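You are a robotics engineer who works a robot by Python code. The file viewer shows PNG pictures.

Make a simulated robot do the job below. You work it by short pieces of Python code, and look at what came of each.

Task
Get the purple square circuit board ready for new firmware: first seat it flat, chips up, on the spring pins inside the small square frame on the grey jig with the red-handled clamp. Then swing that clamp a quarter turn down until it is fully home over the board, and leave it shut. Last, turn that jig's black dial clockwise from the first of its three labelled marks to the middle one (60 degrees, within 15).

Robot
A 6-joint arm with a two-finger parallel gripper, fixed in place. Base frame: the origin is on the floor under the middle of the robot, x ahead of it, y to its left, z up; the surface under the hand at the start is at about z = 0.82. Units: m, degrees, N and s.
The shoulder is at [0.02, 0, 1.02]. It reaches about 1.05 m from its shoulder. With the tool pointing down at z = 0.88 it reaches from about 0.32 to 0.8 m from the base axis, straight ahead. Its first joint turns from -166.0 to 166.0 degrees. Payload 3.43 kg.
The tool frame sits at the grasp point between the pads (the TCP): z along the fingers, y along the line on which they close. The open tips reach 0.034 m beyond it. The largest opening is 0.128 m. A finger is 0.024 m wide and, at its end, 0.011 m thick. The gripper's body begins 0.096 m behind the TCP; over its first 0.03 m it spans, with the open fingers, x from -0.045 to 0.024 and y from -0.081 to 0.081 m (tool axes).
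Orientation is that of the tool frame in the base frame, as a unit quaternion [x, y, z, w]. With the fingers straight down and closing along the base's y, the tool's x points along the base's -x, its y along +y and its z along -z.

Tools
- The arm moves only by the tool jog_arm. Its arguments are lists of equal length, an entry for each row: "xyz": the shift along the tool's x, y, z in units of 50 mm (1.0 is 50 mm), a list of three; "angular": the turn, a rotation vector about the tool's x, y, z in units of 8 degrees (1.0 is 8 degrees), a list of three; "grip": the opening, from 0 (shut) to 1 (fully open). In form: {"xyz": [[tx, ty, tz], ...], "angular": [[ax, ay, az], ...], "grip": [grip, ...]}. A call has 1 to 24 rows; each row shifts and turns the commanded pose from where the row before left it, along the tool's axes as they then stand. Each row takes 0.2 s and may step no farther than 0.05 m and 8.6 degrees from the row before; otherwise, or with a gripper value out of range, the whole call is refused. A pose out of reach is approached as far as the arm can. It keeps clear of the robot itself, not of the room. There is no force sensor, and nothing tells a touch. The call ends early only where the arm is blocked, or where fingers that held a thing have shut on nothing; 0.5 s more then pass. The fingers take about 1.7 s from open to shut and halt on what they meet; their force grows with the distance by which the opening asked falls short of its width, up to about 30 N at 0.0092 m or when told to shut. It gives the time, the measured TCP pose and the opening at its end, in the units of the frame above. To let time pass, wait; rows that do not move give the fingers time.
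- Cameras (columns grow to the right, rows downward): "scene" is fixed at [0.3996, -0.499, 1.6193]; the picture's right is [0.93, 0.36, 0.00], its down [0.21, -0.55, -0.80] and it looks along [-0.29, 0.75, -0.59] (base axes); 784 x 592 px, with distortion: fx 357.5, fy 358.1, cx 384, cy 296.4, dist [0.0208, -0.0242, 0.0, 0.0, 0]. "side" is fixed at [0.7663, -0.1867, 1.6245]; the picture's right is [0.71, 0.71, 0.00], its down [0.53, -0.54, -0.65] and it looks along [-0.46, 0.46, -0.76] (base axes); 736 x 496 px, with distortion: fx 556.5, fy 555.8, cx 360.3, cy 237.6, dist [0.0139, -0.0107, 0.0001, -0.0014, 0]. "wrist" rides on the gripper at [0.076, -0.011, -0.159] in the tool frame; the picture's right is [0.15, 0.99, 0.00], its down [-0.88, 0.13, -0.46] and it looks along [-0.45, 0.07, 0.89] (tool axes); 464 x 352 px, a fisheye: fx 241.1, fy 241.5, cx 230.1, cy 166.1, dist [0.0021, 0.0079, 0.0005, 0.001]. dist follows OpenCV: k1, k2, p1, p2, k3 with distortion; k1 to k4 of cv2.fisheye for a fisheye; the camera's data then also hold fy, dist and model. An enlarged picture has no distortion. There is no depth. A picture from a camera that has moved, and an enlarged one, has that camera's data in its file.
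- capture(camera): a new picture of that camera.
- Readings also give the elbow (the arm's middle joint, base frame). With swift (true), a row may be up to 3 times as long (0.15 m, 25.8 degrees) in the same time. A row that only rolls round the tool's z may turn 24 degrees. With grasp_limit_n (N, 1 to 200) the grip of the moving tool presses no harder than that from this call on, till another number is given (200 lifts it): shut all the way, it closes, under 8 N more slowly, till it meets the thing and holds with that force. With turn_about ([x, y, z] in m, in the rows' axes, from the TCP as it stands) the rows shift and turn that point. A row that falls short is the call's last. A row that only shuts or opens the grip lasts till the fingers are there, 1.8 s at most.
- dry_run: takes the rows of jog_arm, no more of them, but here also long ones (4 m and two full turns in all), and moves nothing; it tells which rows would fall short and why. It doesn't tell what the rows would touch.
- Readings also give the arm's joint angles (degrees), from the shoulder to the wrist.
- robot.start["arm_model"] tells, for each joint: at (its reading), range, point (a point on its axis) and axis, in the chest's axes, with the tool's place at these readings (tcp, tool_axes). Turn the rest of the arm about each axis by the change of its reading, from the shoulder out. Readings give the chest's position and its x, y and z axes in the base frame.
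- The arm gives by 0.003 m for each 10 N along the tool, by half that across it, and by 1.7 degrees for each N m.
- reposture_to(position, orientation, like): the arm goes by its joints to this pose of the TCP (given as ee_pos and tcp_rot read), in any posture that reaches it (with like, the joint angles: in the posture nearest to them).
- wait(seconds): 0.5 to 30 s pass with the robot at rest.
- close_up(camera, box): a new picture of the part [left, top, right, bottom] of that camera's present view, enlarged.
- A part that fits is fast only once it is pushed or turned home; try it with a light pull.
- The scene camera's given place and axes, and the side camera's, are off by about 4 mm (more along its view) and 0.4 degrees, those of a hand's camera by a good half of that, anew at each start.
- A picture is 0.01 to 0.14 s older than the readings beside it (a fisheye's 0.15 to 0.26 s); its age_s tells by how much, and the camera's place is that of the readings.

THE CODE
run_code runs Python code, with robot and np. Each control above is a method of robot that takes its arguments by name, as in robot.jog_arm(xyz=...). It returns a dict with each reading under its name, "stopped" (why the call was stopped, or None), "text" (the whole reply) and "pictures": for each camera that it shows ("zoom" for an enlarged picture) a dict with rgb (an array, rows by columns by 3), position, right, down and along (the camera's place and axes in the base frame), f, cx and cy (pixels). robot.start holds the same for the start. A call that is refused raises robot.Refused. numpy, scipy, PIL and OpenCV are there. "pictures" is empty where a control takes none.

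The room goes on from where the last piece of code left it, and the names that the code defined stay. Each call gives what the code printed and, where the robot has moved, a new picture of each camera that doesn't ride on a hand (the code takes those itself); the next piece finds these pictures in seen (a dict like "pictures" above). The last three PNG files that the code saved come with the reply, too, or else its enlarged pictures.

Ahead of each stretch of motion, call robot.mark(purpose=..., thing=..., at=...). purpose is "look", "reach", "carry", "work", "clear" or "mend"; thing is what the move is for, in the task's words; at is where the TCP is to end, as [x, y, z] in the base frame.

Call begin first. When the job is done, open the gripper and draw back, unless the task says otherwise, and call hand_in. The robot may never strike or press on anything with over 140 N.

Request:
begin()

```text
The code runs in /workdir/runs/start0.
time_s: 0.0
ee_pos: [0.2974, 0.3542, 1.2213]
tcp_rot: [0.001, 1.0, 0.0, -0.001]
finger_gap: 0.1282
joint angles: [-51.9, 1.5, 0.0, 86.0, 0.0, 92.4, 52.0]
elbow: [0.0488, 0.0383, 1.4158]
chest position: [0.0004, -0.0001, 1.0183]
chest axes: [[1.0, -0.0004, -0.0002], [0.0004, 1.0, 0.0], [0.0002, 0.0, 1.0]]
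at 0 s; pictures: scene, side
```

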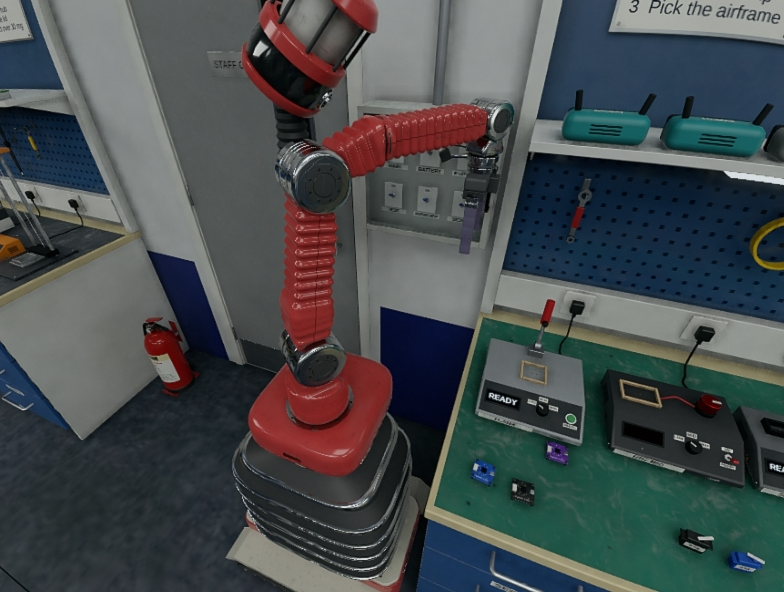

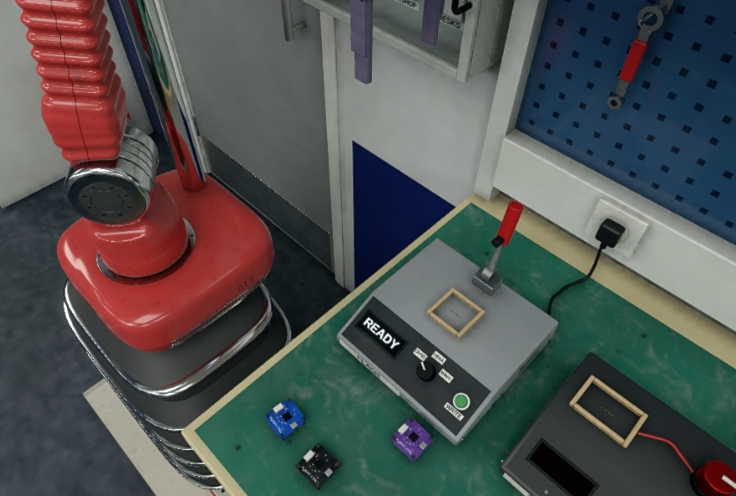

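```python
from PIL import Image
import json
print(robot.start.keys())
print(robot.start['arm_model'])
print(robot.start['text'])
def save(p,name,scale=1):
    im=Image.fromarray(p['rgb'].astype(np.uint8))
    if scale!=1: im=im.resize((int(im.width*scale),int(im.height*scale)),Image.LANCZOS)
    im.save(name)
Z={}
def zoom(cam,box,name):
    r=robot.close_up(camera=cam,box=box)
    p=r['pictures']['zoom']; Z[name]=p; save(p,name+'.png'); return p
p=zoom('side',[330,190,570,450],'s_jig')
print({k:v for k,v in p.items() if k!='rgb'}, p['rgb'].shape)
p=zoom('side',[375,405,455,475],'s_board')
p=zoom('scene',[465,290,605,470],'c_jig')
```

```text
dict_keys(['stopped', 'text', 'time_s', 'ee_pos', 'tcp_rot', 'finger_gap', 'joint angles', 'elbow', 'chest position', 'chest axes', 'pictures', 'arm_model'])
{'at': [-51.94, 1.51, 0.0, 86.03, 0.01, 92.4, 51.96], 'range': [[-164.0, 164.0], [-84.0, 118.0], [0.0, 0.0], [2.0, 147.0], [-164.0, 164.0], [-115.0, 115.0], [-172.0, 172.0]], 'point': [[0.0199, 0.0, -0.1735], [0.0198, 0.0, 0.0015], [0.0217, 0.0024, 0.121], [0.0509, 0.0397, 0.3987], [0.129, 0.1394, 0.4442], [0.2972, 0.3543, 0.456], [0.2972, 0.3544, 0.386]], 'axis': [[0.0002, 0.0, -1.0], [-0.7874, 0.6165, -0.0001], [0.0, 0.0, 0.0], [-0.7874, 0.6165, -0.0001], [0.6159, 0.7866, 0.0431], [-0.7874, 0.6165, 0.0001], [0.0007, 0.0011, -1.0]], 'slides': [False, False, False, False, False, False, False], 'tcp': [0.2974, 0.3546, 0.205], 'tool_axes': [[-1.0, 0.0003, -0.0007], [0.0003, 1.0, 0.0011], [0.0007, 0.0011, -1.0]]}
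time_s: 0.0
ee_pos: [0.2974, 0.3542, 1.2213]
tcp_rot: [0.001, 1.0, 0.0, -0.001]
finger_gap: 0.1282
joint angles: [-51.9, 1.5, 0.0, 86.0, 0.0, 92.4, 52.0]
elbow: [0.0488, 0.0383, 1.4158]
chest position: [0.0004, -0.0001, 1.0183]
chest axes: [[1.0, -0.0004, -0.0002], [0.0004, 1.0, 0.0], [0.0002, 0.0, 1.0]]
{'position': array([ 0.7663, -0.1867,  1.6245]), 'right': array([0.7079, 0.7063, 0.    ]), 'down': array([ 0.5345, -0.5357, -0.6537]), 'along': array([-0.4617,  0.4627, -0.7568]), 'f': 1068.6, 'cx': 195.7, 'cy': 91.5, 'age_s': 0.086} (499, 736, 3)
at 0 s; pictures: s_jig.png, s_board.png, c_jig.png
```

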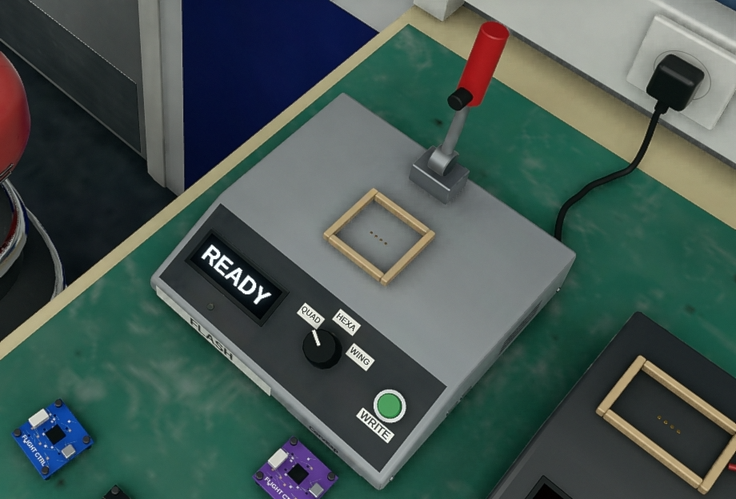

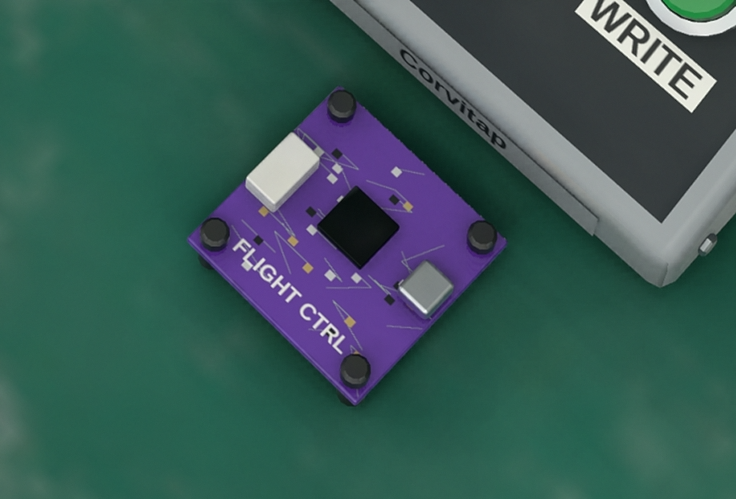

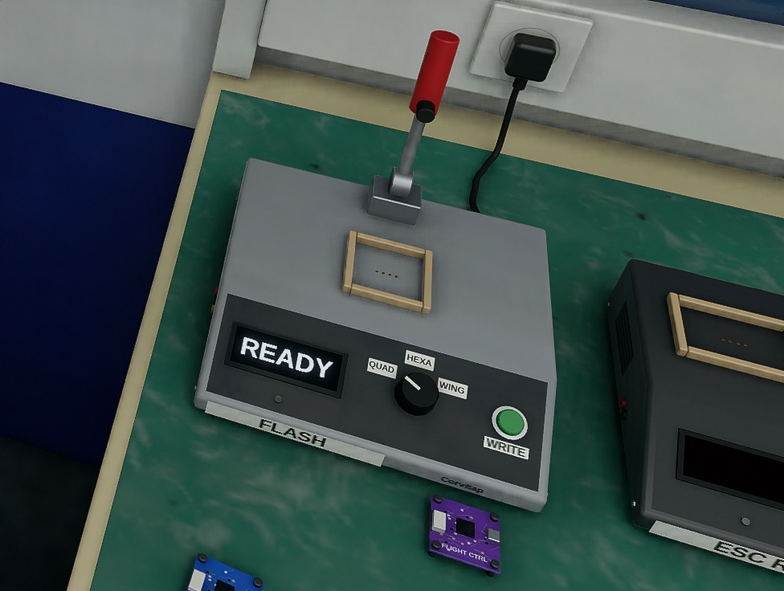

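```python
zoom('side',[410,275,500,345],'s_frame')
zoom('scene',[500,350,570,395],'c_frame')
zoom('scene',[525,430,590,475],'c_board')
for k in Z: print(k, {a:b for a,b in Z[k].items() if a in('f','cx','cy')}, Z[k]['rgb'].shape)
```

```text
s_jig {'f': 1068.6, 'cx': 195.7, 'cy': 91.5} (499, 736, 3)
s_board {'f': 3980.9, 'cx': -23.6, 'cy': -1197.7} (499, 736, 3)
c_jig {'f': 1180.7, 'cx': -104.8, 'cy': 20.9} (591, 784, 3)
s_frame {'f': 3966.6, 'cx': -307.2, 'cy': -266.9} (499, 736, 3)
c_frame {'f': 4026.4, 'cx': -1302.7, 'cy': -557.4} (591, 784, 3)
c_board {'f': 4324.8, 'cx': -1698.6, 'cy': -1581.7} (591, 784, 3)
at 0 s; pictures: s_frame.png, c_frame.png, c_board.png
```

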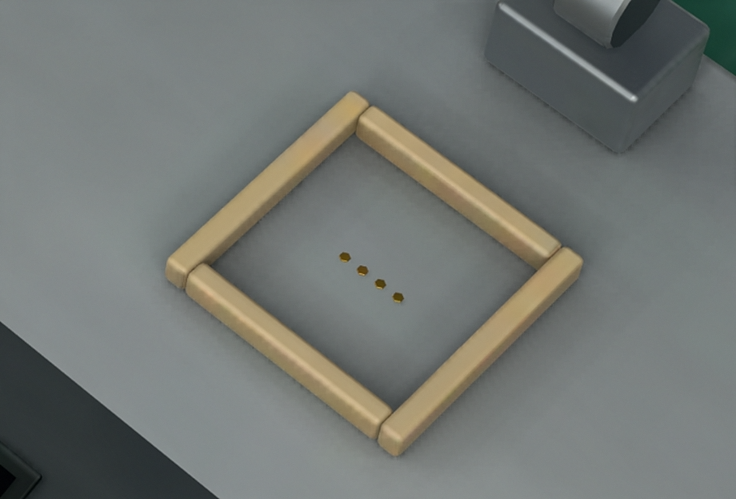

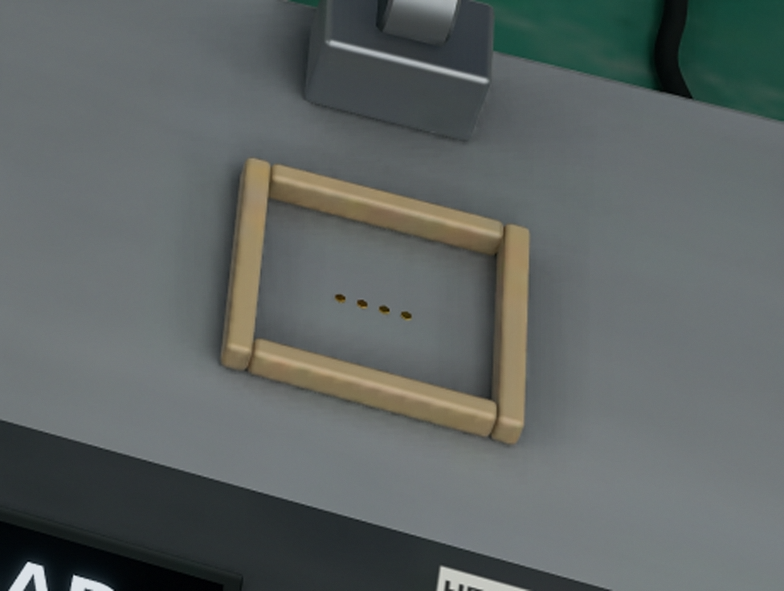

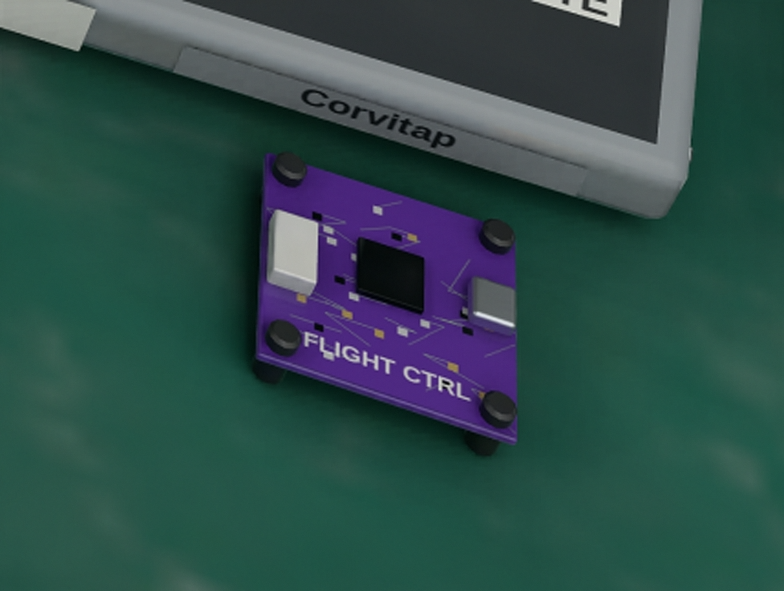

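```python
zoom('side',[440,195,560,305],'s_clamp')
zoom('scene',[505,293,580,368],'c_clamp')
zoom('side',[385,335,475,400],'s_dial')
```

```text
at 0 s; pictures: s_clamp.png, c_clamp.png, s_dial.png
```

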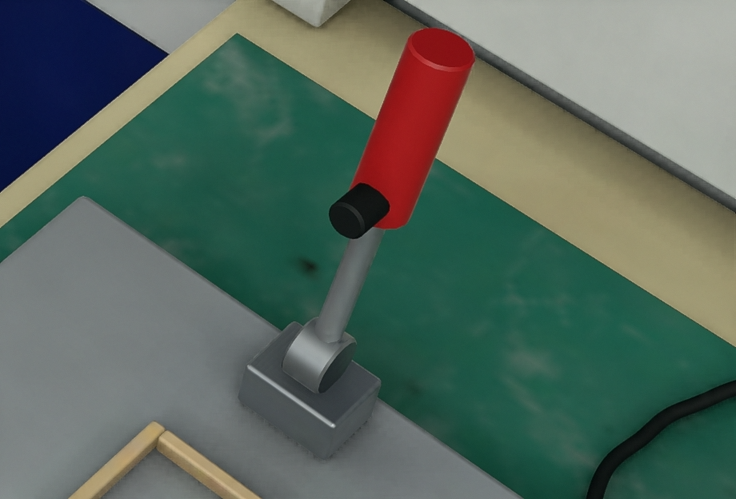

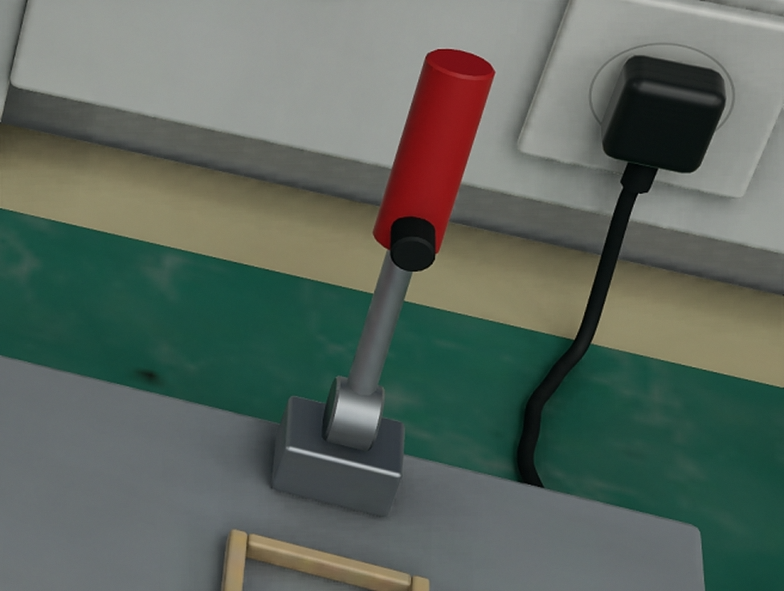

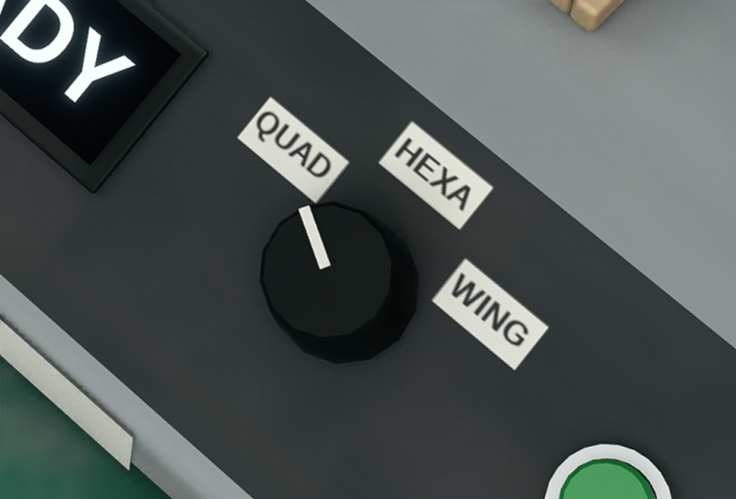

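```python
zoom('scene',[510,385,580,430],'c_dial')
w=robot.capture(camera='wrist')['pictures']['wrist']; save(w,'w0.png',2)
print({k:v for k,v in w.items() if k!='rgb'})
zoom('scene',[600,0,784,60],'c_sign')
```

```text
{'position': array([0.2214, 0.3433, 1.3815]), 'right': array([-0.1469,  0.9891,  0.0021]), 'down': array([0.8804, 0.1298, 0.4561]), 'along': array([ 0.4508,  0.0689, -0.89  ]), 'f': 241.1, 'cx': 230.1, 'cy': 166.1, 'fy': 241.5, 'dist': array([0.0021, 0.0079, 0.0005, 0.001 ]), 'model': 'fisheye', 'age_s': 0.259}
at 0 s; pictures: c_dial.png, w0.png, c_sign.png
```

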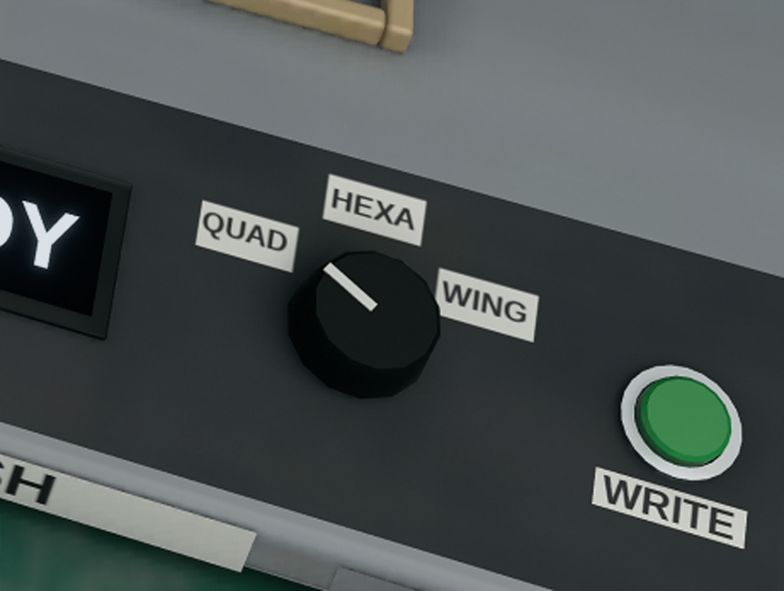

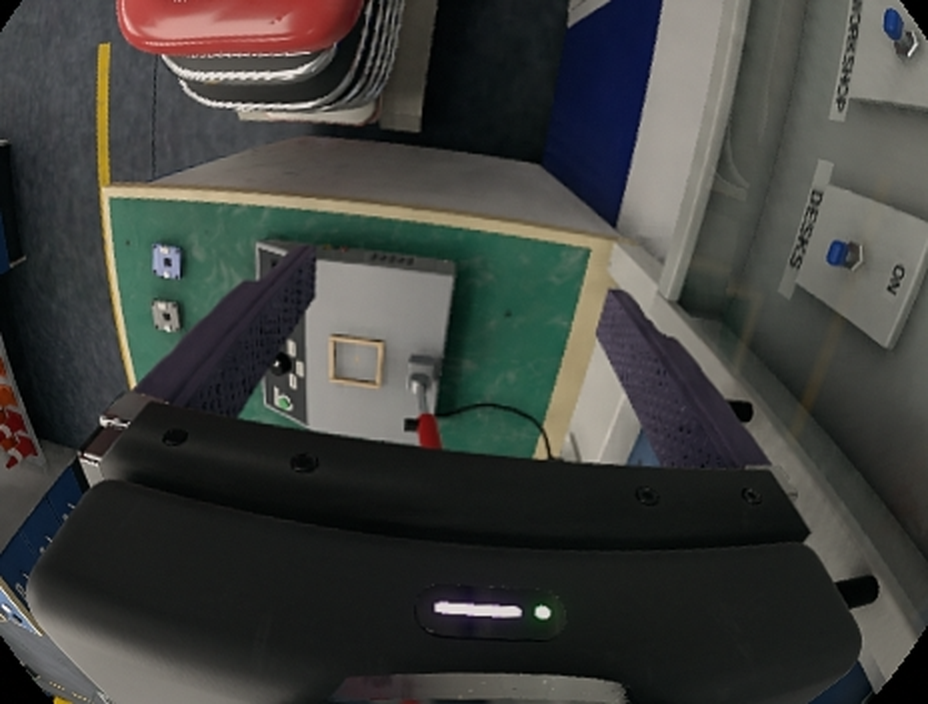

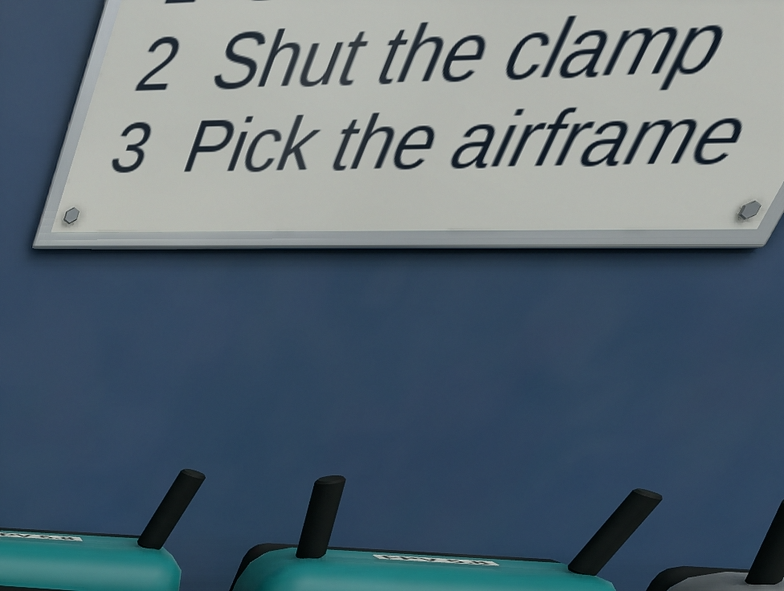

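```python
np.set_printoptions(precision=4,suppress=True,linewidth=150)
def ray(p,uv):
    d=np.array(p['along'])+np.array(p['right'])*(uv[0]-p['cx'])/p['f']+np.array(p['down'])*(uv[1]-p['cy'])/p.get('fy',p['f'])
    return np.array(p['position']),d/np.linalg.norm(d)
def tri(*obs):
    A=np.zeros((3,3));b=np.zeros(3);rs=[]
    for n,uv in obs:
        o,d=ray(Z[n] if isinstance(n,str) else n,uv);M=np.eye(3)-np.outer(d,d);A+=M;b+=M@o;rs.append((o,M))
    x=np.linalg.solve(A,b)
    return x,max(np.linalg.norm(M@(x-o)) for o,M in rs)
def proj(p,x):
    if isinstance(p,str):p=Z[p]
    v=np.array(x)-p['position'];z=v@p['along']
    return np.array([p['cx']+p['f']*(v@p['right'])/z,p['cy']+p.get('fy',p['f'])*(v@p['down'])/z])
def onz(n,uv,z):
    o,d=ray(Z[n] if isinstance(n,str) else n,uv);return o+d*(z-o[2])/d[2]
pairs={
'scrBL':(('s_board',(342,103)),('c_board',(290,166))),
'scrBR':(('s_board',(482,235)),('c_board',(497,233))),
'scrFR':(('s_board',(355,369)),('c_board',(498,406))),
'scrFL':(('s_board',(214,232)),('c_board',(283,336))),
'bBL':(('s_board',(337,86)),('c_board',(264,155))),
'bFR':(('s_board',(356,402)),('c_board',(516,438))),
'bFL':(('s_board',(188,239)),('c_board',(256,353))),
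'fBL':(('s_frame',(353,91)),('c_frame',(248,159))),
'fBR':(('s_frame',(583,259)),('c_frame',(529,229))),
'fFR':(('s_frame',(397,446)),('c_frame',(521,427))),
'fFL':(('s_frame',(165,262)),('c_frame',(223,349))),
'pin1':(('s_frame',(345,257)),('c_frame',(340,298))),
'pin4':(('s_frame',(398,297)),('c_frame',(406,315))),
'htop':(('s_clamp',(441,48)),('c_clamp',(460,64))),
'pad':(('s_clamp',(347,219)),('c_clamp',(412,253))),
'blkFL':(('s_clamp',(247,367)),('c_clamp',(287,447))),
'blkFR':(('s_clamp',(334,425)),('c_clamp',(400,475))),
'blkBR':(('s_clamp',(380,381)),('c_clamp',(404,423))),
'blkFRb':(('s_clamp',(326,461)),('c_clamp',(388,516))),
'ptrIn':(('s_dial',(324,267)),('c_dial',(374,307))),
'ptrOut':(('s_dial',(304,208)),('c_dial',(327,266))),
'hexTL':(('s_dial',(412,122)),('c_dial',(329,174))),
'hexTR':(('s_dial',(493,187)),('c_dial',(426,201))),
'hexBR':(('s_dial',(460,229)),('c_dial',(421,245))),
'hexBL':(('s_dial',(379,163)),('c_dial',(323,218))),
'quadTL':(('s_dial',(270,97)),('c_dial',(203,201))),
'quadBL':(('s_dial',(237,137)),('c_dial',(195,244))),
'wingTR':(('s_dial',(548,327)),('c_dial',(539,296))),
'wingBR':(('s_dial',(514,369)),('c_dial',(534,341))),
'matcorner':(('s_jig',(408,24)),('c_jig',(220,91))),
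}
P={}
for k,v in pairs.items():
    P[k],e=tri(*v);print(k,P[k],round(e*1000,1))
```

```text
scrBL [0.5895 0.095  0.8372] 5.0
scrBR [0.6272 0.0944 0.8373] 5.1
scrFR [0.6267 0.0569 0.8369] 5.1
scrFL [0.5889 0.0574 0.8365] 5.0
bBL [0.5856 0.0983 0.8337] 5.0
bFR [0.6305 0.0532 0.8342] 5.0
bFL [0.5852 0.0541 0.8329] 4.7
fBL [0.5043 0.2861 0.8926] 4.4
fBR [0.5686 0.2851 0.8941] 4.6
fFR [0.5683 0.2209 0.8928] 4.2
fFL [0.5033 0.2224 0.8909] 4.3
pin1 [0.5288 0.254  0.8859] 4.5
pin4 [0.5437 0.2539 0.8862] 4.5
htop [0.5366 0.3549 1.0564] 3.7
pad [0.5363 0.3235 0.9996] 3.9
blkFL [0.5178 0.3182 0.9075] 4.0
blkFR [0.5551 0.3185 0.9078] 4.7
blkBR [0.5555 0.3444 0.9093] 4.5
blkFRb [0.5562 0.3184 0.8876] 4.5
ptrIn [0.5641 0.147  0.885 ] 4.6
ptrOut [0.5539 0.1528 0.8869] 4.5
hexTL [0.5548 0.1847 0.8807] 4.5
hexTR [0.5751 0.1845 0.8811] 4.7
hexBR [0.5752 0.1751 0.877 ] 4.7
hexBL [0.5548 0.1753 0.8765] 4.6
quadTL [0.5298 0.172  0.875 ] 4.6
quadBL [0.5296 0.1629 0.8706] 4.5
wingTR [0.5999 0.1716 0.8756] 4.8
wingBR [0.5998 0.1622 0.8717] 4.8
matcorner [0.3727 0.521  0.8232] 4.7
at 0 s; pictures: none, as the robot has not moved
```

```python
zoom('wrist',[150,155,230,215],'w0_frame')
zoom('wrist',[45,85,135,175],'w0_boards')
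zoom('side',[330,0,470,95],'s_fing0')
for k in ['w0_frame','w0_boards']: print({a:b for a,b in Z[k].items() if a!='rgb'})
```

```text
{'position': array([0.2214, 0.3433, 1.3815]), 'right': array([-0.1469,  0.9891,  0.0021]), 'down': array([0.8804, 0.1298, 0.4561]), 'along': array([ 0.4508,  0.0689, -0.89  ]), 'f': 1327.4, 'cx': 464.5, 'cy': 121.8, 'age_s': 0.259}
{'position': array([0.2214, 0.3433, 1.3815]), 'right': array([-0.1469,  0.9891,  0.0021]), 'down': array([0.8804, 0.1298, 0.4561]), 'along': array([ 0.4508,  0.0689, -0.89  ]), 'f': 783.2, 'cx': 789.6, 'cy': 386.5, 'age_s': 0.259}
at 0 s; pictures: w0_frame.png, w0_boards.png, s_fing0.png
```

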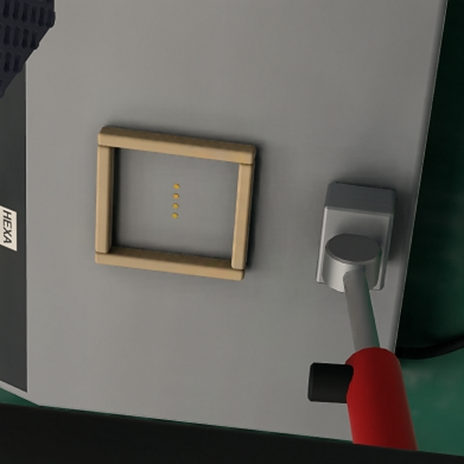

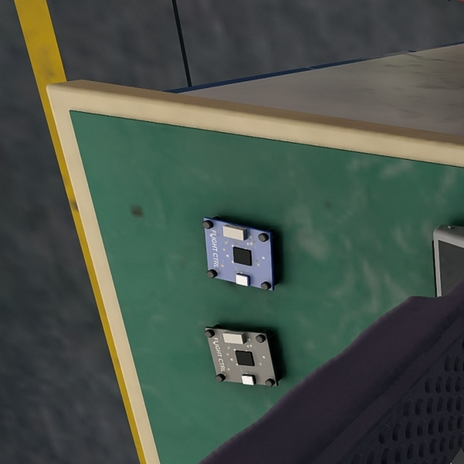

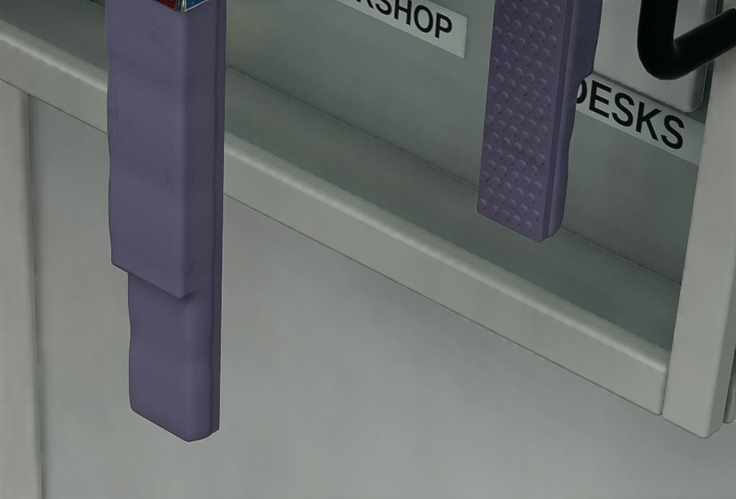

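```python
zoom('side',[250,390,360,495],'s_oth')
zoom('scene',[465,450,545,510],'c_oth')
zoom('scene',[420,150,530,260],'c_fing0')
```

```text
at 0 s; pictures: s_oth.png, c_oth.png, c_fing0.png
```

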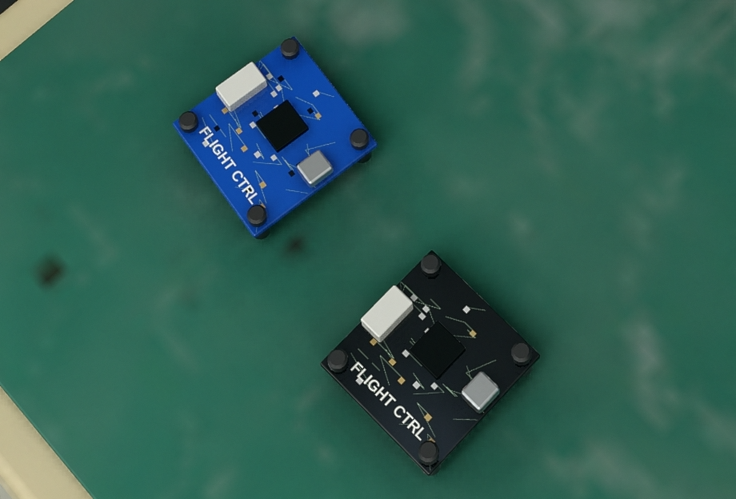

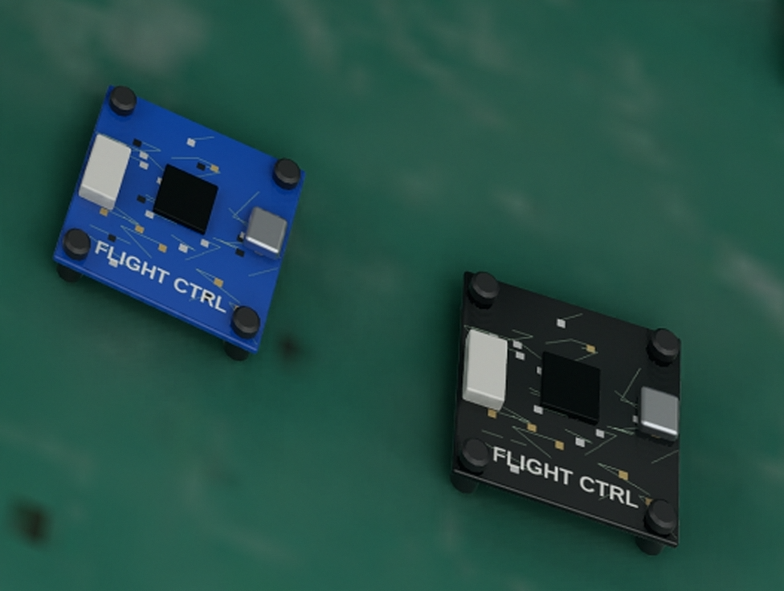

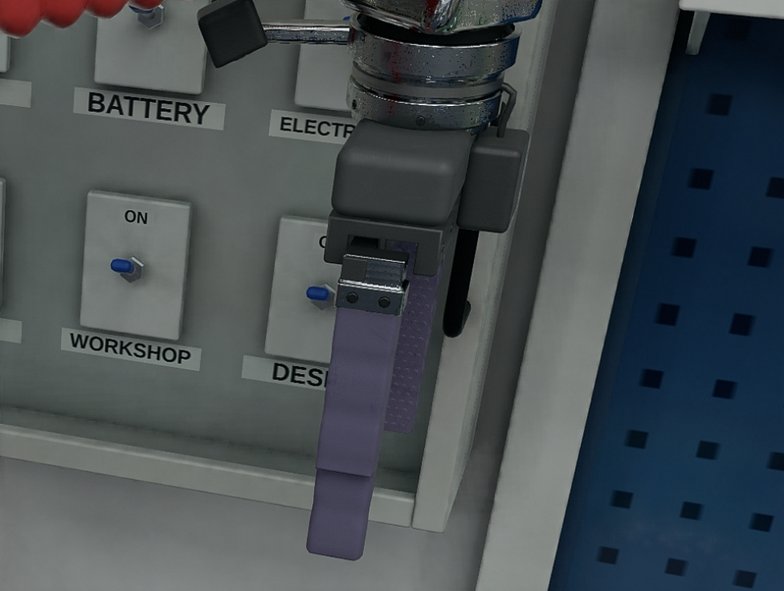

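```python
from scipy.spatial.transform import Rotation as R
from scipy.optimize import least_squares
OBS={k:list(v) for k,v in pairs.items()}
def add(k,*o): OBS.setdefault(k,[]).extend(o)
add('pin1',('w0_frame',(177.3,186.3)));add('pin4',('w0_frame',(174.7,216.3)))
add('fBL',('w0_frame',(255,152)));add('fBR',('w0_frame',(244,280)));add('fFR',('w0_frame',(95,263)));add('fFL',('w0_frame',(98,134)))
add('blkFL',('w0_frame',(325,208)));
add('uBL',('s_oth',(290,46)),('c_oth',(123,98)),('w0_boards',(263,238)))
add('uBR',('s_oth',(359,137)),('c_oth',(287,171)),('w0_boards',(265,286)))
add('uFR',('s_oth',(256,213)),('c_oth',(245,319)),('w0_boards',(211,274)))
add('uFL',('s_oth',(187,119)),('c_oth',(76,241)),('w0_boards',(207,225)))
add('kBL',('s_oth',(431,262)),('c_oth',(484,286)),('w0_boards',(260,339)))
add('kBR',('s_oth',(521,352)),('c_oth',(663,344)),('w0_boards',(269,383)))
add('kFR',('s_oth',(428,452)),('c_oth',(661,515)),('w0_boards',(220,378)))
add('kFL',('s_oth',(337,359)),('c_oth',(475,453)),('w0_boards',(209,333)))
add('mat2',('w0_boards',(69,110)))
del OBS['mat2']
KNOWN=[]
p0=np.array(robot.start['ee_pos']);R0=R.from_quat(robot.start['tcp_rot'])
def tl(p,Rr,v): return p+Rr.apply(v)
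for v in [(0.012,0.064,0.034),(-0.012,0.064,0.034),(0.012,-0.075,0.034),(-0.012,-0.075,0.034),(-0.012,-0.064,0.034)]:
    print(v,proj('s_fing0',tl(p0,R0,v)),proj('c_fing0',tl(p0,R0,v)))
def camid(n): return {'s':1,'c':0,'w':2}[n[0]]
def corr(p,c):
    B=np.array([p['right'],p['down'],p['along']]).T
    U,_,Vt=np.linalg.svd(B);B=U@Vt
    B2=B@R.from_rotvec(c[3:]).as_matrix()
    q=dict(p);q['position']=p['position']+B@c[:3];q['right'],q['down'],q['along']=B2.T
    return q
C=np.zeros((3,6))
def cz(n): return corr(Z[n],C[camid(n)])
def BA(extra=None,verbose=True):
    global C,P
    keys=[k for k in OBS if len(OBS[k])>=2]
    x0=np.concatenate([C.ravel()]+[tri(*[(cz(n),uv) for n,uv in OBS[k]])[0] for k in keys])
    sig=np.array([[.003,.003,.005]+[np.radians(.3)]*3]*2+[[.0017,.0017,.0025]+[np.radians(.17)]*3])
    names={n for k in keys for n,_ in OBS[k]}|{o[0] for o in KNOWN}
    def res(x):
        c=x[:18].reshape(3,6);r=[(c/sig).ravel()]
        cams={n:corr(Z[n],c[camid(n)]) for n in names}
        pts={k:x[18+3*i:21+3*i] for i,k in enumerate(keys)}
        for k in keys:
            for n,uv in OBS[k]: r.append((proj(cams[n],pts[k])-uv)/1.5)
        for n,uv,X,s in KNOWN: r.append((proj(cams[n],X)-uv)/s)
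        if extra: r.append(np.array(extra(pts)))
        return np.concatenate(r)
    s=least_squares(res,x0,x_scale=0.001,loss='soft_l1',f_scale=2)
    C=s.x[:18].reshape(3,6)
    cov=np.linalg.inv(s.jac.T@s.jac);sd=np.sqrt(np.diag(cov))
    for i,k in enumerate(keys):
        P[k]=s.x[18+3*i:21+3*i]
        if verbose: print(k,P[k],(sd[18+3*i:21+3*i]*1000).round(1),[round(np.linalg.norm(proj(cz(n),P[k])-uv),1) for n,uv in OBS[k]])
    print(C[:,:3]*1000,np.degrees(C[:,3:]),s.cost)
    for n,uv,X,s_ in KNOWN: print(n,(proj(cz(n),X)-uv).round(1))
KNOWN=[('s_fing0',(509,227),tl(p0,R0,(0,0.064,0.034)),4),('s_fing0',(160,427),tl(p0,R0,(0,-0.075,0.034)),5),('c_fing0',(333,557),tl(p0,R0,(0,-0.075,0.034)),3)]
BA()
```

```text
(0.012, 0.064, 0.034) [464.1001 211.2114] [342.7545 421.4342]
(-0.012, 0.064, 0.034) [528.6245 243.1383] [390.3874 429.1378]
(0.012, -0.075, 0.034) [114.8905 407.5865] [284.3537 547.8666]
(-0.012, -0.075, 0.034) [179.7806 445.0877] [337.2474 557.5104]
(-0.012, -0.064, 0.034) [209.5267 427.8674] [341.9141 546.2369]
scrBL [0.5842 0.0991 0.831 ] [1.9 1.9 2.7] [np.float64(0.6), np.float64(0.5)]
scrBR [0.6223 0.0987 0.8308] [2.  1.9 2.7] [np.float64(0.2), np.float64(0.2)]
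scrFR [0.6219 0.0607 0.831 ] [2.  1.9 2.7] [np.float64(0.0), np.float64(0.0)]
scrFL [0.5838 0.0609 0.8308] [1.9 1.9 2.7] [np.float64(0.5), np.float64(0.5)]
bBL [0.5802 0.1024 0.8275] [1.9 1.9 2.7] [np.float64(0.3), np.float64(0.3)]
bFR [0.6257 0.0569 0.8283] [2.  1.9 2.7] [np.float64(0.6), np.float64(0.5)]
bFL [0.58   0.0576 0.8272] [1.9 1.9 2.7] [np.float64(1.4), np.float64(1.2)]
fBL [0.497  0.2934 0.8845] [1.5 1.8 2.3] [np.float64(0.4), np.float64(0.7), np.float64(0.7)]
fBR [0.562  0.2933 0.8853] [1.6 1.9 2.4] [np.float64(0.8), np.float64(1.1), np.float64(0.8)]
fFR [0.5622 0.2274 0.8852] [1.6 1.8 2.3] [np.float64(1.8), np.float64(1.6), np.float64(0.7)]
fFL [0.4967 0.2275 0.8848] [1.5 1.7 2.3] [np.float64(0.8), np.float64(1.8), np.float64(1.9)]
pin1 [0.5221 0.2606 0.8783] [1.5 1.8 2.3] [np.float64(0.1), np.float64(0.1), np.float64(0.1)]
pin4 [0.5371 0.2604 0.8787] [1.6 1.8 2.4] [np.float64(0.3), np.float64(0.3), np.float64(0.3)]
htop [0.5291 0.3649 1.0487] [1.3 2.  1.9] [np.float64(0.3), np.float64(0.3)]
pad [0.5291 0.3323 0.9918] [1.4 2.  2.1] [np.float64(0.1), np.float64(0.1)]
blkFL [0.5105 0.326  0.8996] [1.5 1.9 2.3] [np.float64(0.9), np.float64(0.9), np.float64(0.3)]
blkFR [0.5482 0.3269 0.8994] [1.5 2.2 2.6] [np.float64(0.9), np.float64(0.8)]
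blkBR [0.5485 0.3535 0.9005] [1.5 2.3 2.6] [np.float64(0.4), np.float64(0.4)]
blkFRb [0.5493 0.3268 0.879 ] [1.6 2.2 2.7] [np.float64(0.0), np.float64(0.0)]
ptrIn [0.5583 0.1518 0.8784] [1.7 1.8 2.4] [np.float64(0.2), np.float64(0.2)]
ptrOut [0.5479 0.1577 0.8803] [1.6 1.8 2.4] [np.float64(0.2), np.float64(0.2)]
hexTL [0.5487 0.1901 0.8738] [1.6 1.8 2.4] [np.float64(0.3), np.float64(0.3)]
hexTR [0.5692 0.1902 0.8739] [1.7 1.8 2.5] [np.float64(0.3), np.float64(0.3)]
hexBR [0.5693 0.1806 0.87  ] [1.7 1.8 2.5] [np.float64(0.0), np.float64(0.1)]
hexBL [0.5488 0.1806 0.8696] [1.7 1.8 2.5] [np.float64(0.3), np.float64(0.3)]
quadTL [0.5235 0.177  0.8683] [1.6 1.8 2.5] [np.float64(0.3), np.float64(0.3)]
quadBL [0.5234 0.1677 0.864 ] [1.6 1.8 2.5] [np.float64(0.2), np.float64(0.2)]
wingTR [0.5943 0.1771 0.8685] [1.8 1.8 2.5] [np.float64(0.5), np.float64(0.5)]
wingBR [0.5943 0.1676 0.8646] [1.8 1.8 2.5] [np.float64(0.4), np.float64(0.4)]
matcorner [0.3625 0.5319 0.8135] [2.2 5.2 5.1] [np.float64(0.3), np.float64(0.3)]
uBL [ 0.4331 -0.0086  0.8309] [1.8 1.9 2.6] [np.float64(0.1), np.float64(0.1), np.float64(0.4)]
uBR [ 0.471  -0.0126  0.8311] [1.8 1.9 2.6] [np.float64(0.1), np.float64(0.2), np.float64(0.5)]
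uFR [ 0.4669 -0.0504  0.8311] [1.8 2.  2.7] [np.float64(0.2), np.float64(0.1), np.float64(0.1)]
uFL [ 0.429  -0.0466  0.8312] [1.8 2.  2.6] [np.float64(0.4), np.float64(0.2), np.float64(0.6)]
kBL [ 0.5155 -0.023   0.8307] [1.9 2.  2.7] [np.float64(1.2), np.float64(0.8), np.float64(0.3)]
kBR [ 0.5535 -0.0219  0.8305] [1.9 2.  2.7] [np.float64(0.6), np.float64(0.3), np.float64(0.5)]
kFR [ 0.5551 -0.0598  0.8304] [2.  2.1 2.7] [np.float64(0.1), np.float64(0.2), np.float64(0.5)]
kFL [ 0.517  -0.0612  0.8307] [1.9 2.  2.7] [np.float64(0.3), np.float64(0.4), np.float64(1.2)]
[[-2.9859  0.4914  3.3379]
 [-1.0256 -0.2997 -1.9163]
 [-0.909  -2.0018 -0.3708]] [[ 0.2126 -0.3221 -0.1965]
 [-0.0717 -0.1212 -0.1175]
 [ 0.169  -0.1054 -0.0327]] 11.539253797541447
s_fing0 [-1.4 -0.3]
s_fing0 [-1.  -1.6]
c_fing0 [-2.1  2.1]
at 0 s; pictures: none, as the robot has not moved
```

```python
def crop(n,box,s,out):
    im=Image.fromarray(Z[n]['rgb'].astype(np.uint8)).crop(box)
    im=im.resize((im.width*s,im.height*s),Image.BICUBIC)
    a=np.asarray(im).astype(float)/255
    Image.fromarray((a**0.65*255).astype(np.uint8)).save(out)
crop('c_board',(230,280,550,480),3,'a.png')
crop('s_board',(170,200,400,420),4,'b.png')
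for z in [0.8275,0.826,0.82,0.818,0.816,0.814]:
    print(z,[(proj(cz('c_board'),[*P[k][:2],z])-[230,280]).round(1)*3 for k in('scrFL','scrFR')],[(proj(cz('s_board'),[*P[k][:2],z])-[170,200]).round(1)*4 for k in('scrFL','scrFR')])
crop('c_frame',(200,140,560,460),3,'c.png')
```

```text
0.8275 [array([144.9, 194.4]), array([787.5, 407.4])] [array([172.8, 154.8]), array([734.8, 700.8])]
0.826 [array([138.6, 207. ]), array([780.6, 420. ])] [array([171.6, 166. ]), array([732.8, 711.2])]
0.82 [array([113.4, 257.7]), array([752.4, 470.4])] [array([166.4, 210.4]), array([724.4, 754. ])]
0.818 [array([105. , 274.5]), array([743.1, 487.2])] [array([164.4, 225.2]), array([721.2, 768. ])]
0.816 [array([ 96.9, 291.3]), array([733.8, 503.7])] [array([162.8, 240. ]), array([718.4, 782. ])]
0.814 [array([ 88.5, 307.8]), array([724.5, 520.5])] [array([161.2, 254.8]), array([715.6, 796. ])]
at 0 s; pictures: a.png, b.png, c.png
```

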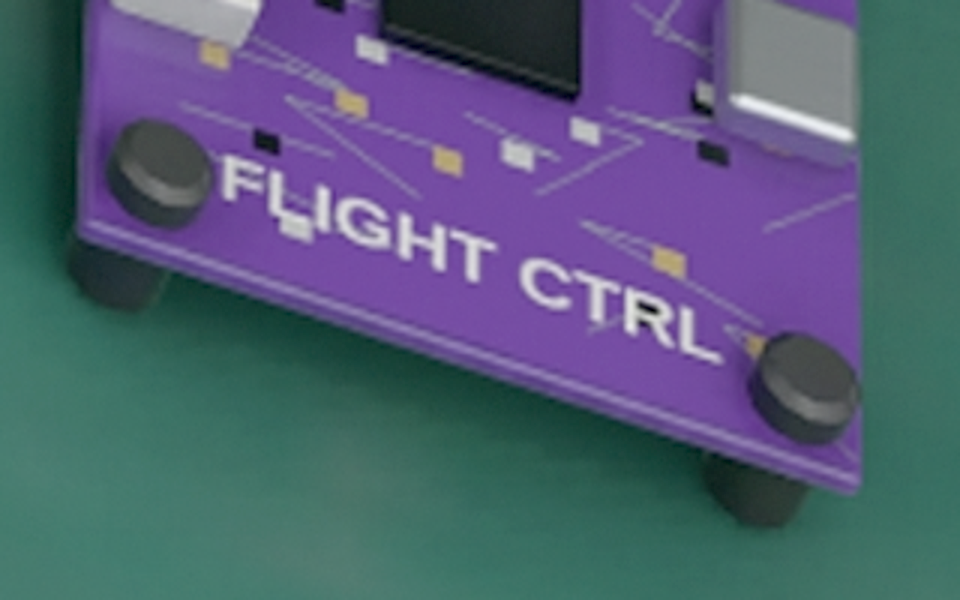

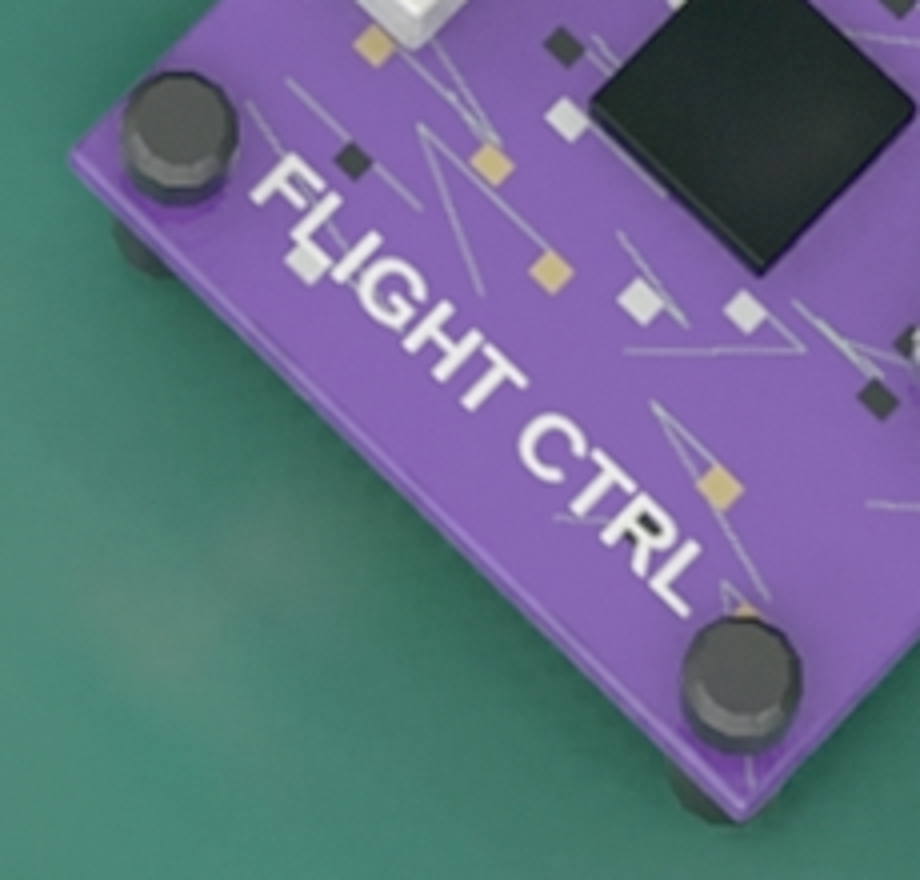

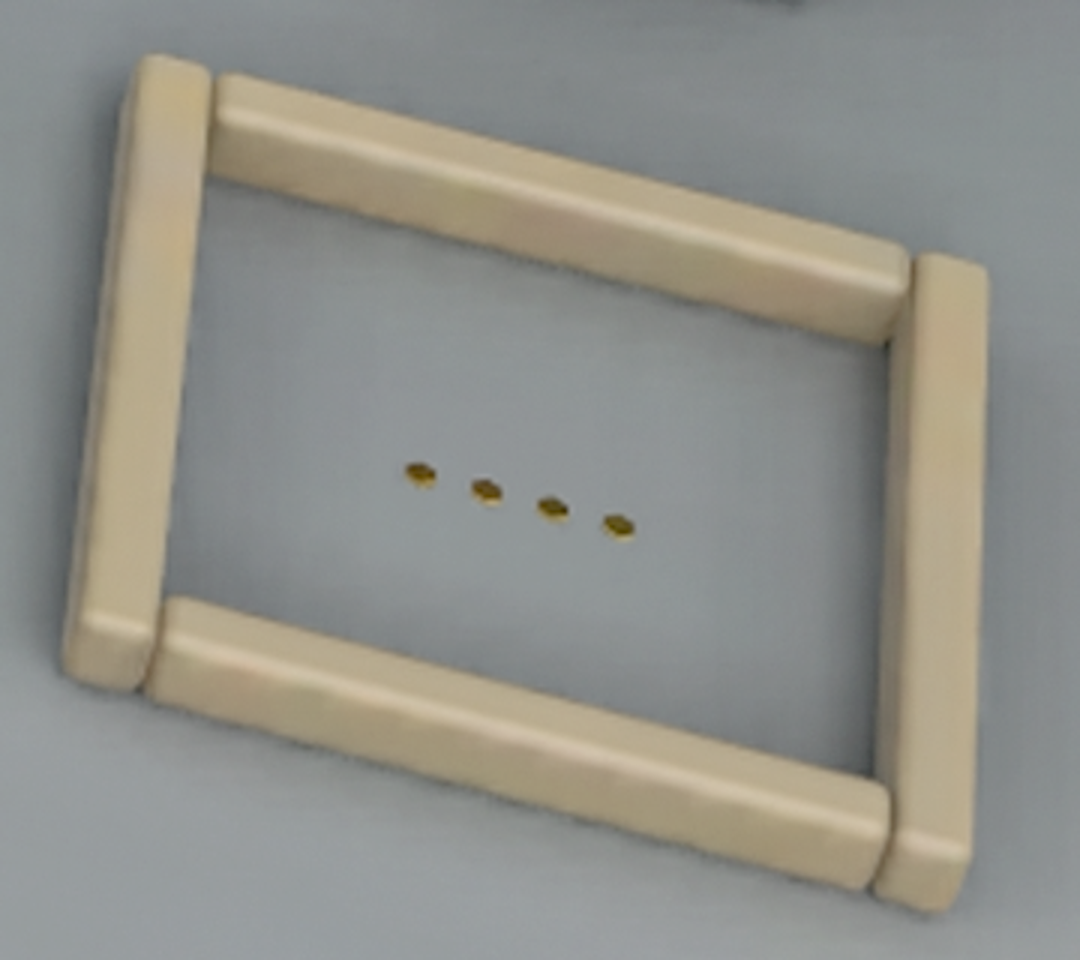

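```python
import cv2
from scipy.spatial.transform import Slerp
zoom('scene',[490,80,700,290],'c_shelf')
CMD={'p':p0.copy(),'R':R0,'g':1.0}
def rows_for(ps,Rs,gs):
    p,Rr=CMD['p'],CMD['R'];xyz=[];ang=[]
    for q,S in zip(ps,Rs):
        xyz.append((Rr.inv().apply(q-p)/0.05).tolist());ang.append((np.degrees((Rr.inv()*S).as_rotvec())/8).tolist());p,Rr=q,S
    return dict(xyz=xyz,angular=ang,grip=[float(g) for g in gs])
LAST=robot.start
def go(ps,Rs,gs,dry=False,**kw):
    global LAST
    a=rows_for(ps,Rs,gs)
    if dry:
        print('rows',len(ps),'max',np.linalg.norm(a['xyz'],axis=1).max(),np.linalg.norm(a['angular'],axis=1).max())
        print(robot.dry_run(**a)['text']);return
    r=robot.jog_arm(**a,**kw);LAST=r
    CMD.update(p=np.array(ps[-1]),R=Rs[-1],g=gs[-1])
    print(r['text'])
    print('err mm',(np.array(r['ee_pos'])-CMD['p'])*1000,'deg',np.degrees((R.from_quat(r['tcp_rot'])*CMD['R'].inv()).as_rotvec()))
    return r
def ease(n):
    t=np.arange(1,n+1)/n;return t*t*(3-2*t)
def bez(cps,s):
    pts=[np.array(c,float) for c in cps]
    while len(pts)>1: pts=[a*(1-s)+b*s for a,b in zip(pts,pts[1:])]
    return pts[0]
def path(cps,Rt,g,n,rot_end=1.0):
    s=ease(n);sl=Slerp([0,1],R.concatenate([CMD['R'],Rt]))
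    return [bez([CMD['p']]+cps,u) for u in s],[sl(min(1,u/rot_end)) for u in s],[CMD['g']+(g-CMD['g'])*min(1,u/0.8) for u in s]
Rd=R.from_matrix(np.array([[0,-1,0],[-1,0,0],[0,0,-1]]).T)
def Rz(d): return R.from_euler('z',d,degrees=True)
def Rx(d): return R.from_euler('x',d,degrees=True)
def sq(pre,ks=('BL','BR','FR','FL')):
    a,b,c,d=[P[pre+k] for k in ks]
    ex=(b-a+c-d)/2;ey=(a-d+b-c)/2
    return (a+b+c+d)/4,np.degrees((np.arctan2(ex[1],ex[0])+np.arctan2(-ey[0],ey[1]))/2),np.linalg.norm(ex),np.linalg.norm(ey)
print(sq('scr'),sq('f'))
bc,byaw,_,_=sq('scr')
pre=np.array([bc[0],bc[1],0.905])
pl=path([np.array([0.56,0.09,1.06]),pre],Rz(byaw)*Rd,0.53,18)
go(*pl,dry=True)
```

```text
(array([0.603 , 0.0799, 0.8309]), np.float64(-0.5497244139556217), np.float64(0.03805493310127547), np.float64(0.03810384337413715)) (array([0.5295, 0.2604, 0.8849]), np.float64(-0.07621071119274493), np.float64(0.06527177393229944), np.float64(0.06588117205003673))
rows 18 max 0.9711048562135861 0.9291285927262551
every row is in reach
at 0 s; pictures: scene, side, c_shelf.png
```

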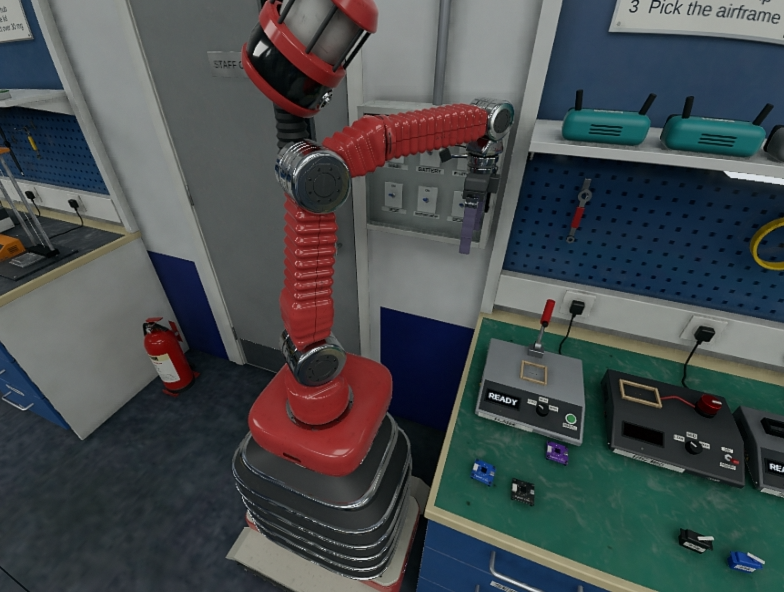

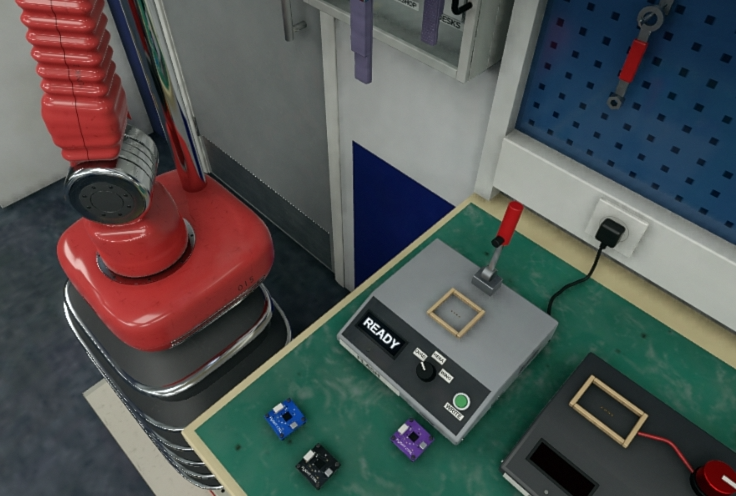

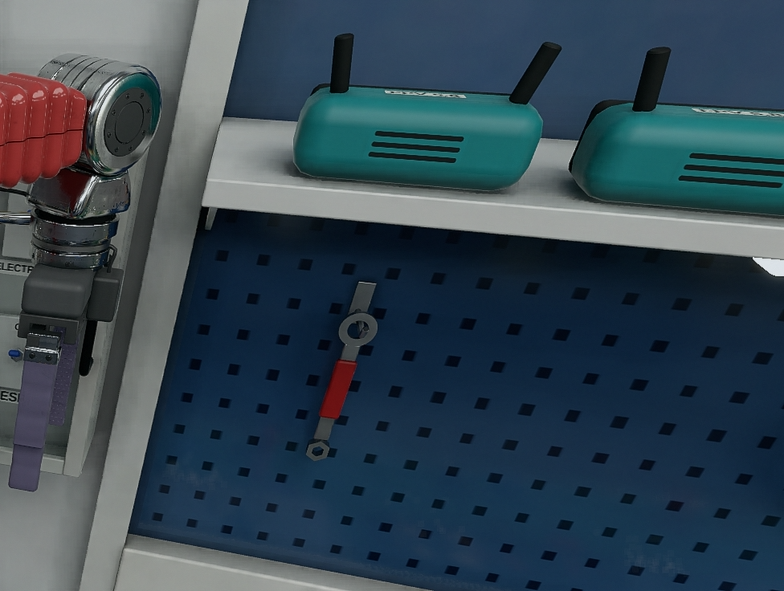

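```python
zoom('side',[480,0,736,170],'s_wall')
sp=seen['side'];Z['s_full']=sp
x,e=tri((cz('c_shelf'),(317,450)),(cz('s_full'),(615,102)));print(x,e)
def ony(p,uv,y):
    o,d=ray(p,uv);return o+d*(y-o[1])/d[1]
a=ony(cz('c_shelf'),(222,117),x[1]+0.005);print(a)
for uv in [(207,178),(784,222)]: print(onz(cz('c_shelf'),uv,a[2]))
print(np.array(pl[0]))
```

```text
[0.5506 0.5421 1.1486] 5.243761681634272e-05
[0.3892 0.5471 1.4447]
[0.39   0.3078 1.4447]
[0.7285 0.3197 1.4447]
[[0.3021 0.3495 1.2184]
 [0.3152 0.3364 1.2102]
 [0.3351 0.3165 1.1974]
 [0.3602 0.2916 1.1807]
 [0.3886 0.2636 1.1607]
 [0.4188 0.2343 1.1381]
 [0.4491 0.2053 1.1136]
 [0.4782 0.178  1.0879]
 [0.5051 0.1535 1.0616]
 [0.529  0.1325 1.0354]
 [0.5493 0.1154 1.0099]
 [0.566  0.1022 0.9858]
 [0.579  0.0927 0.9637]
 [0.5887 0.0865 0.9442]
 [0.5955 0.0827 0.928 ]
 [0.5998 0.0808 0.9156]
 [0.6023 0.0801 0.9078]
 [0.603  0.0799 0.905 ]]
at 0 s; pictures: s_wall.png
```

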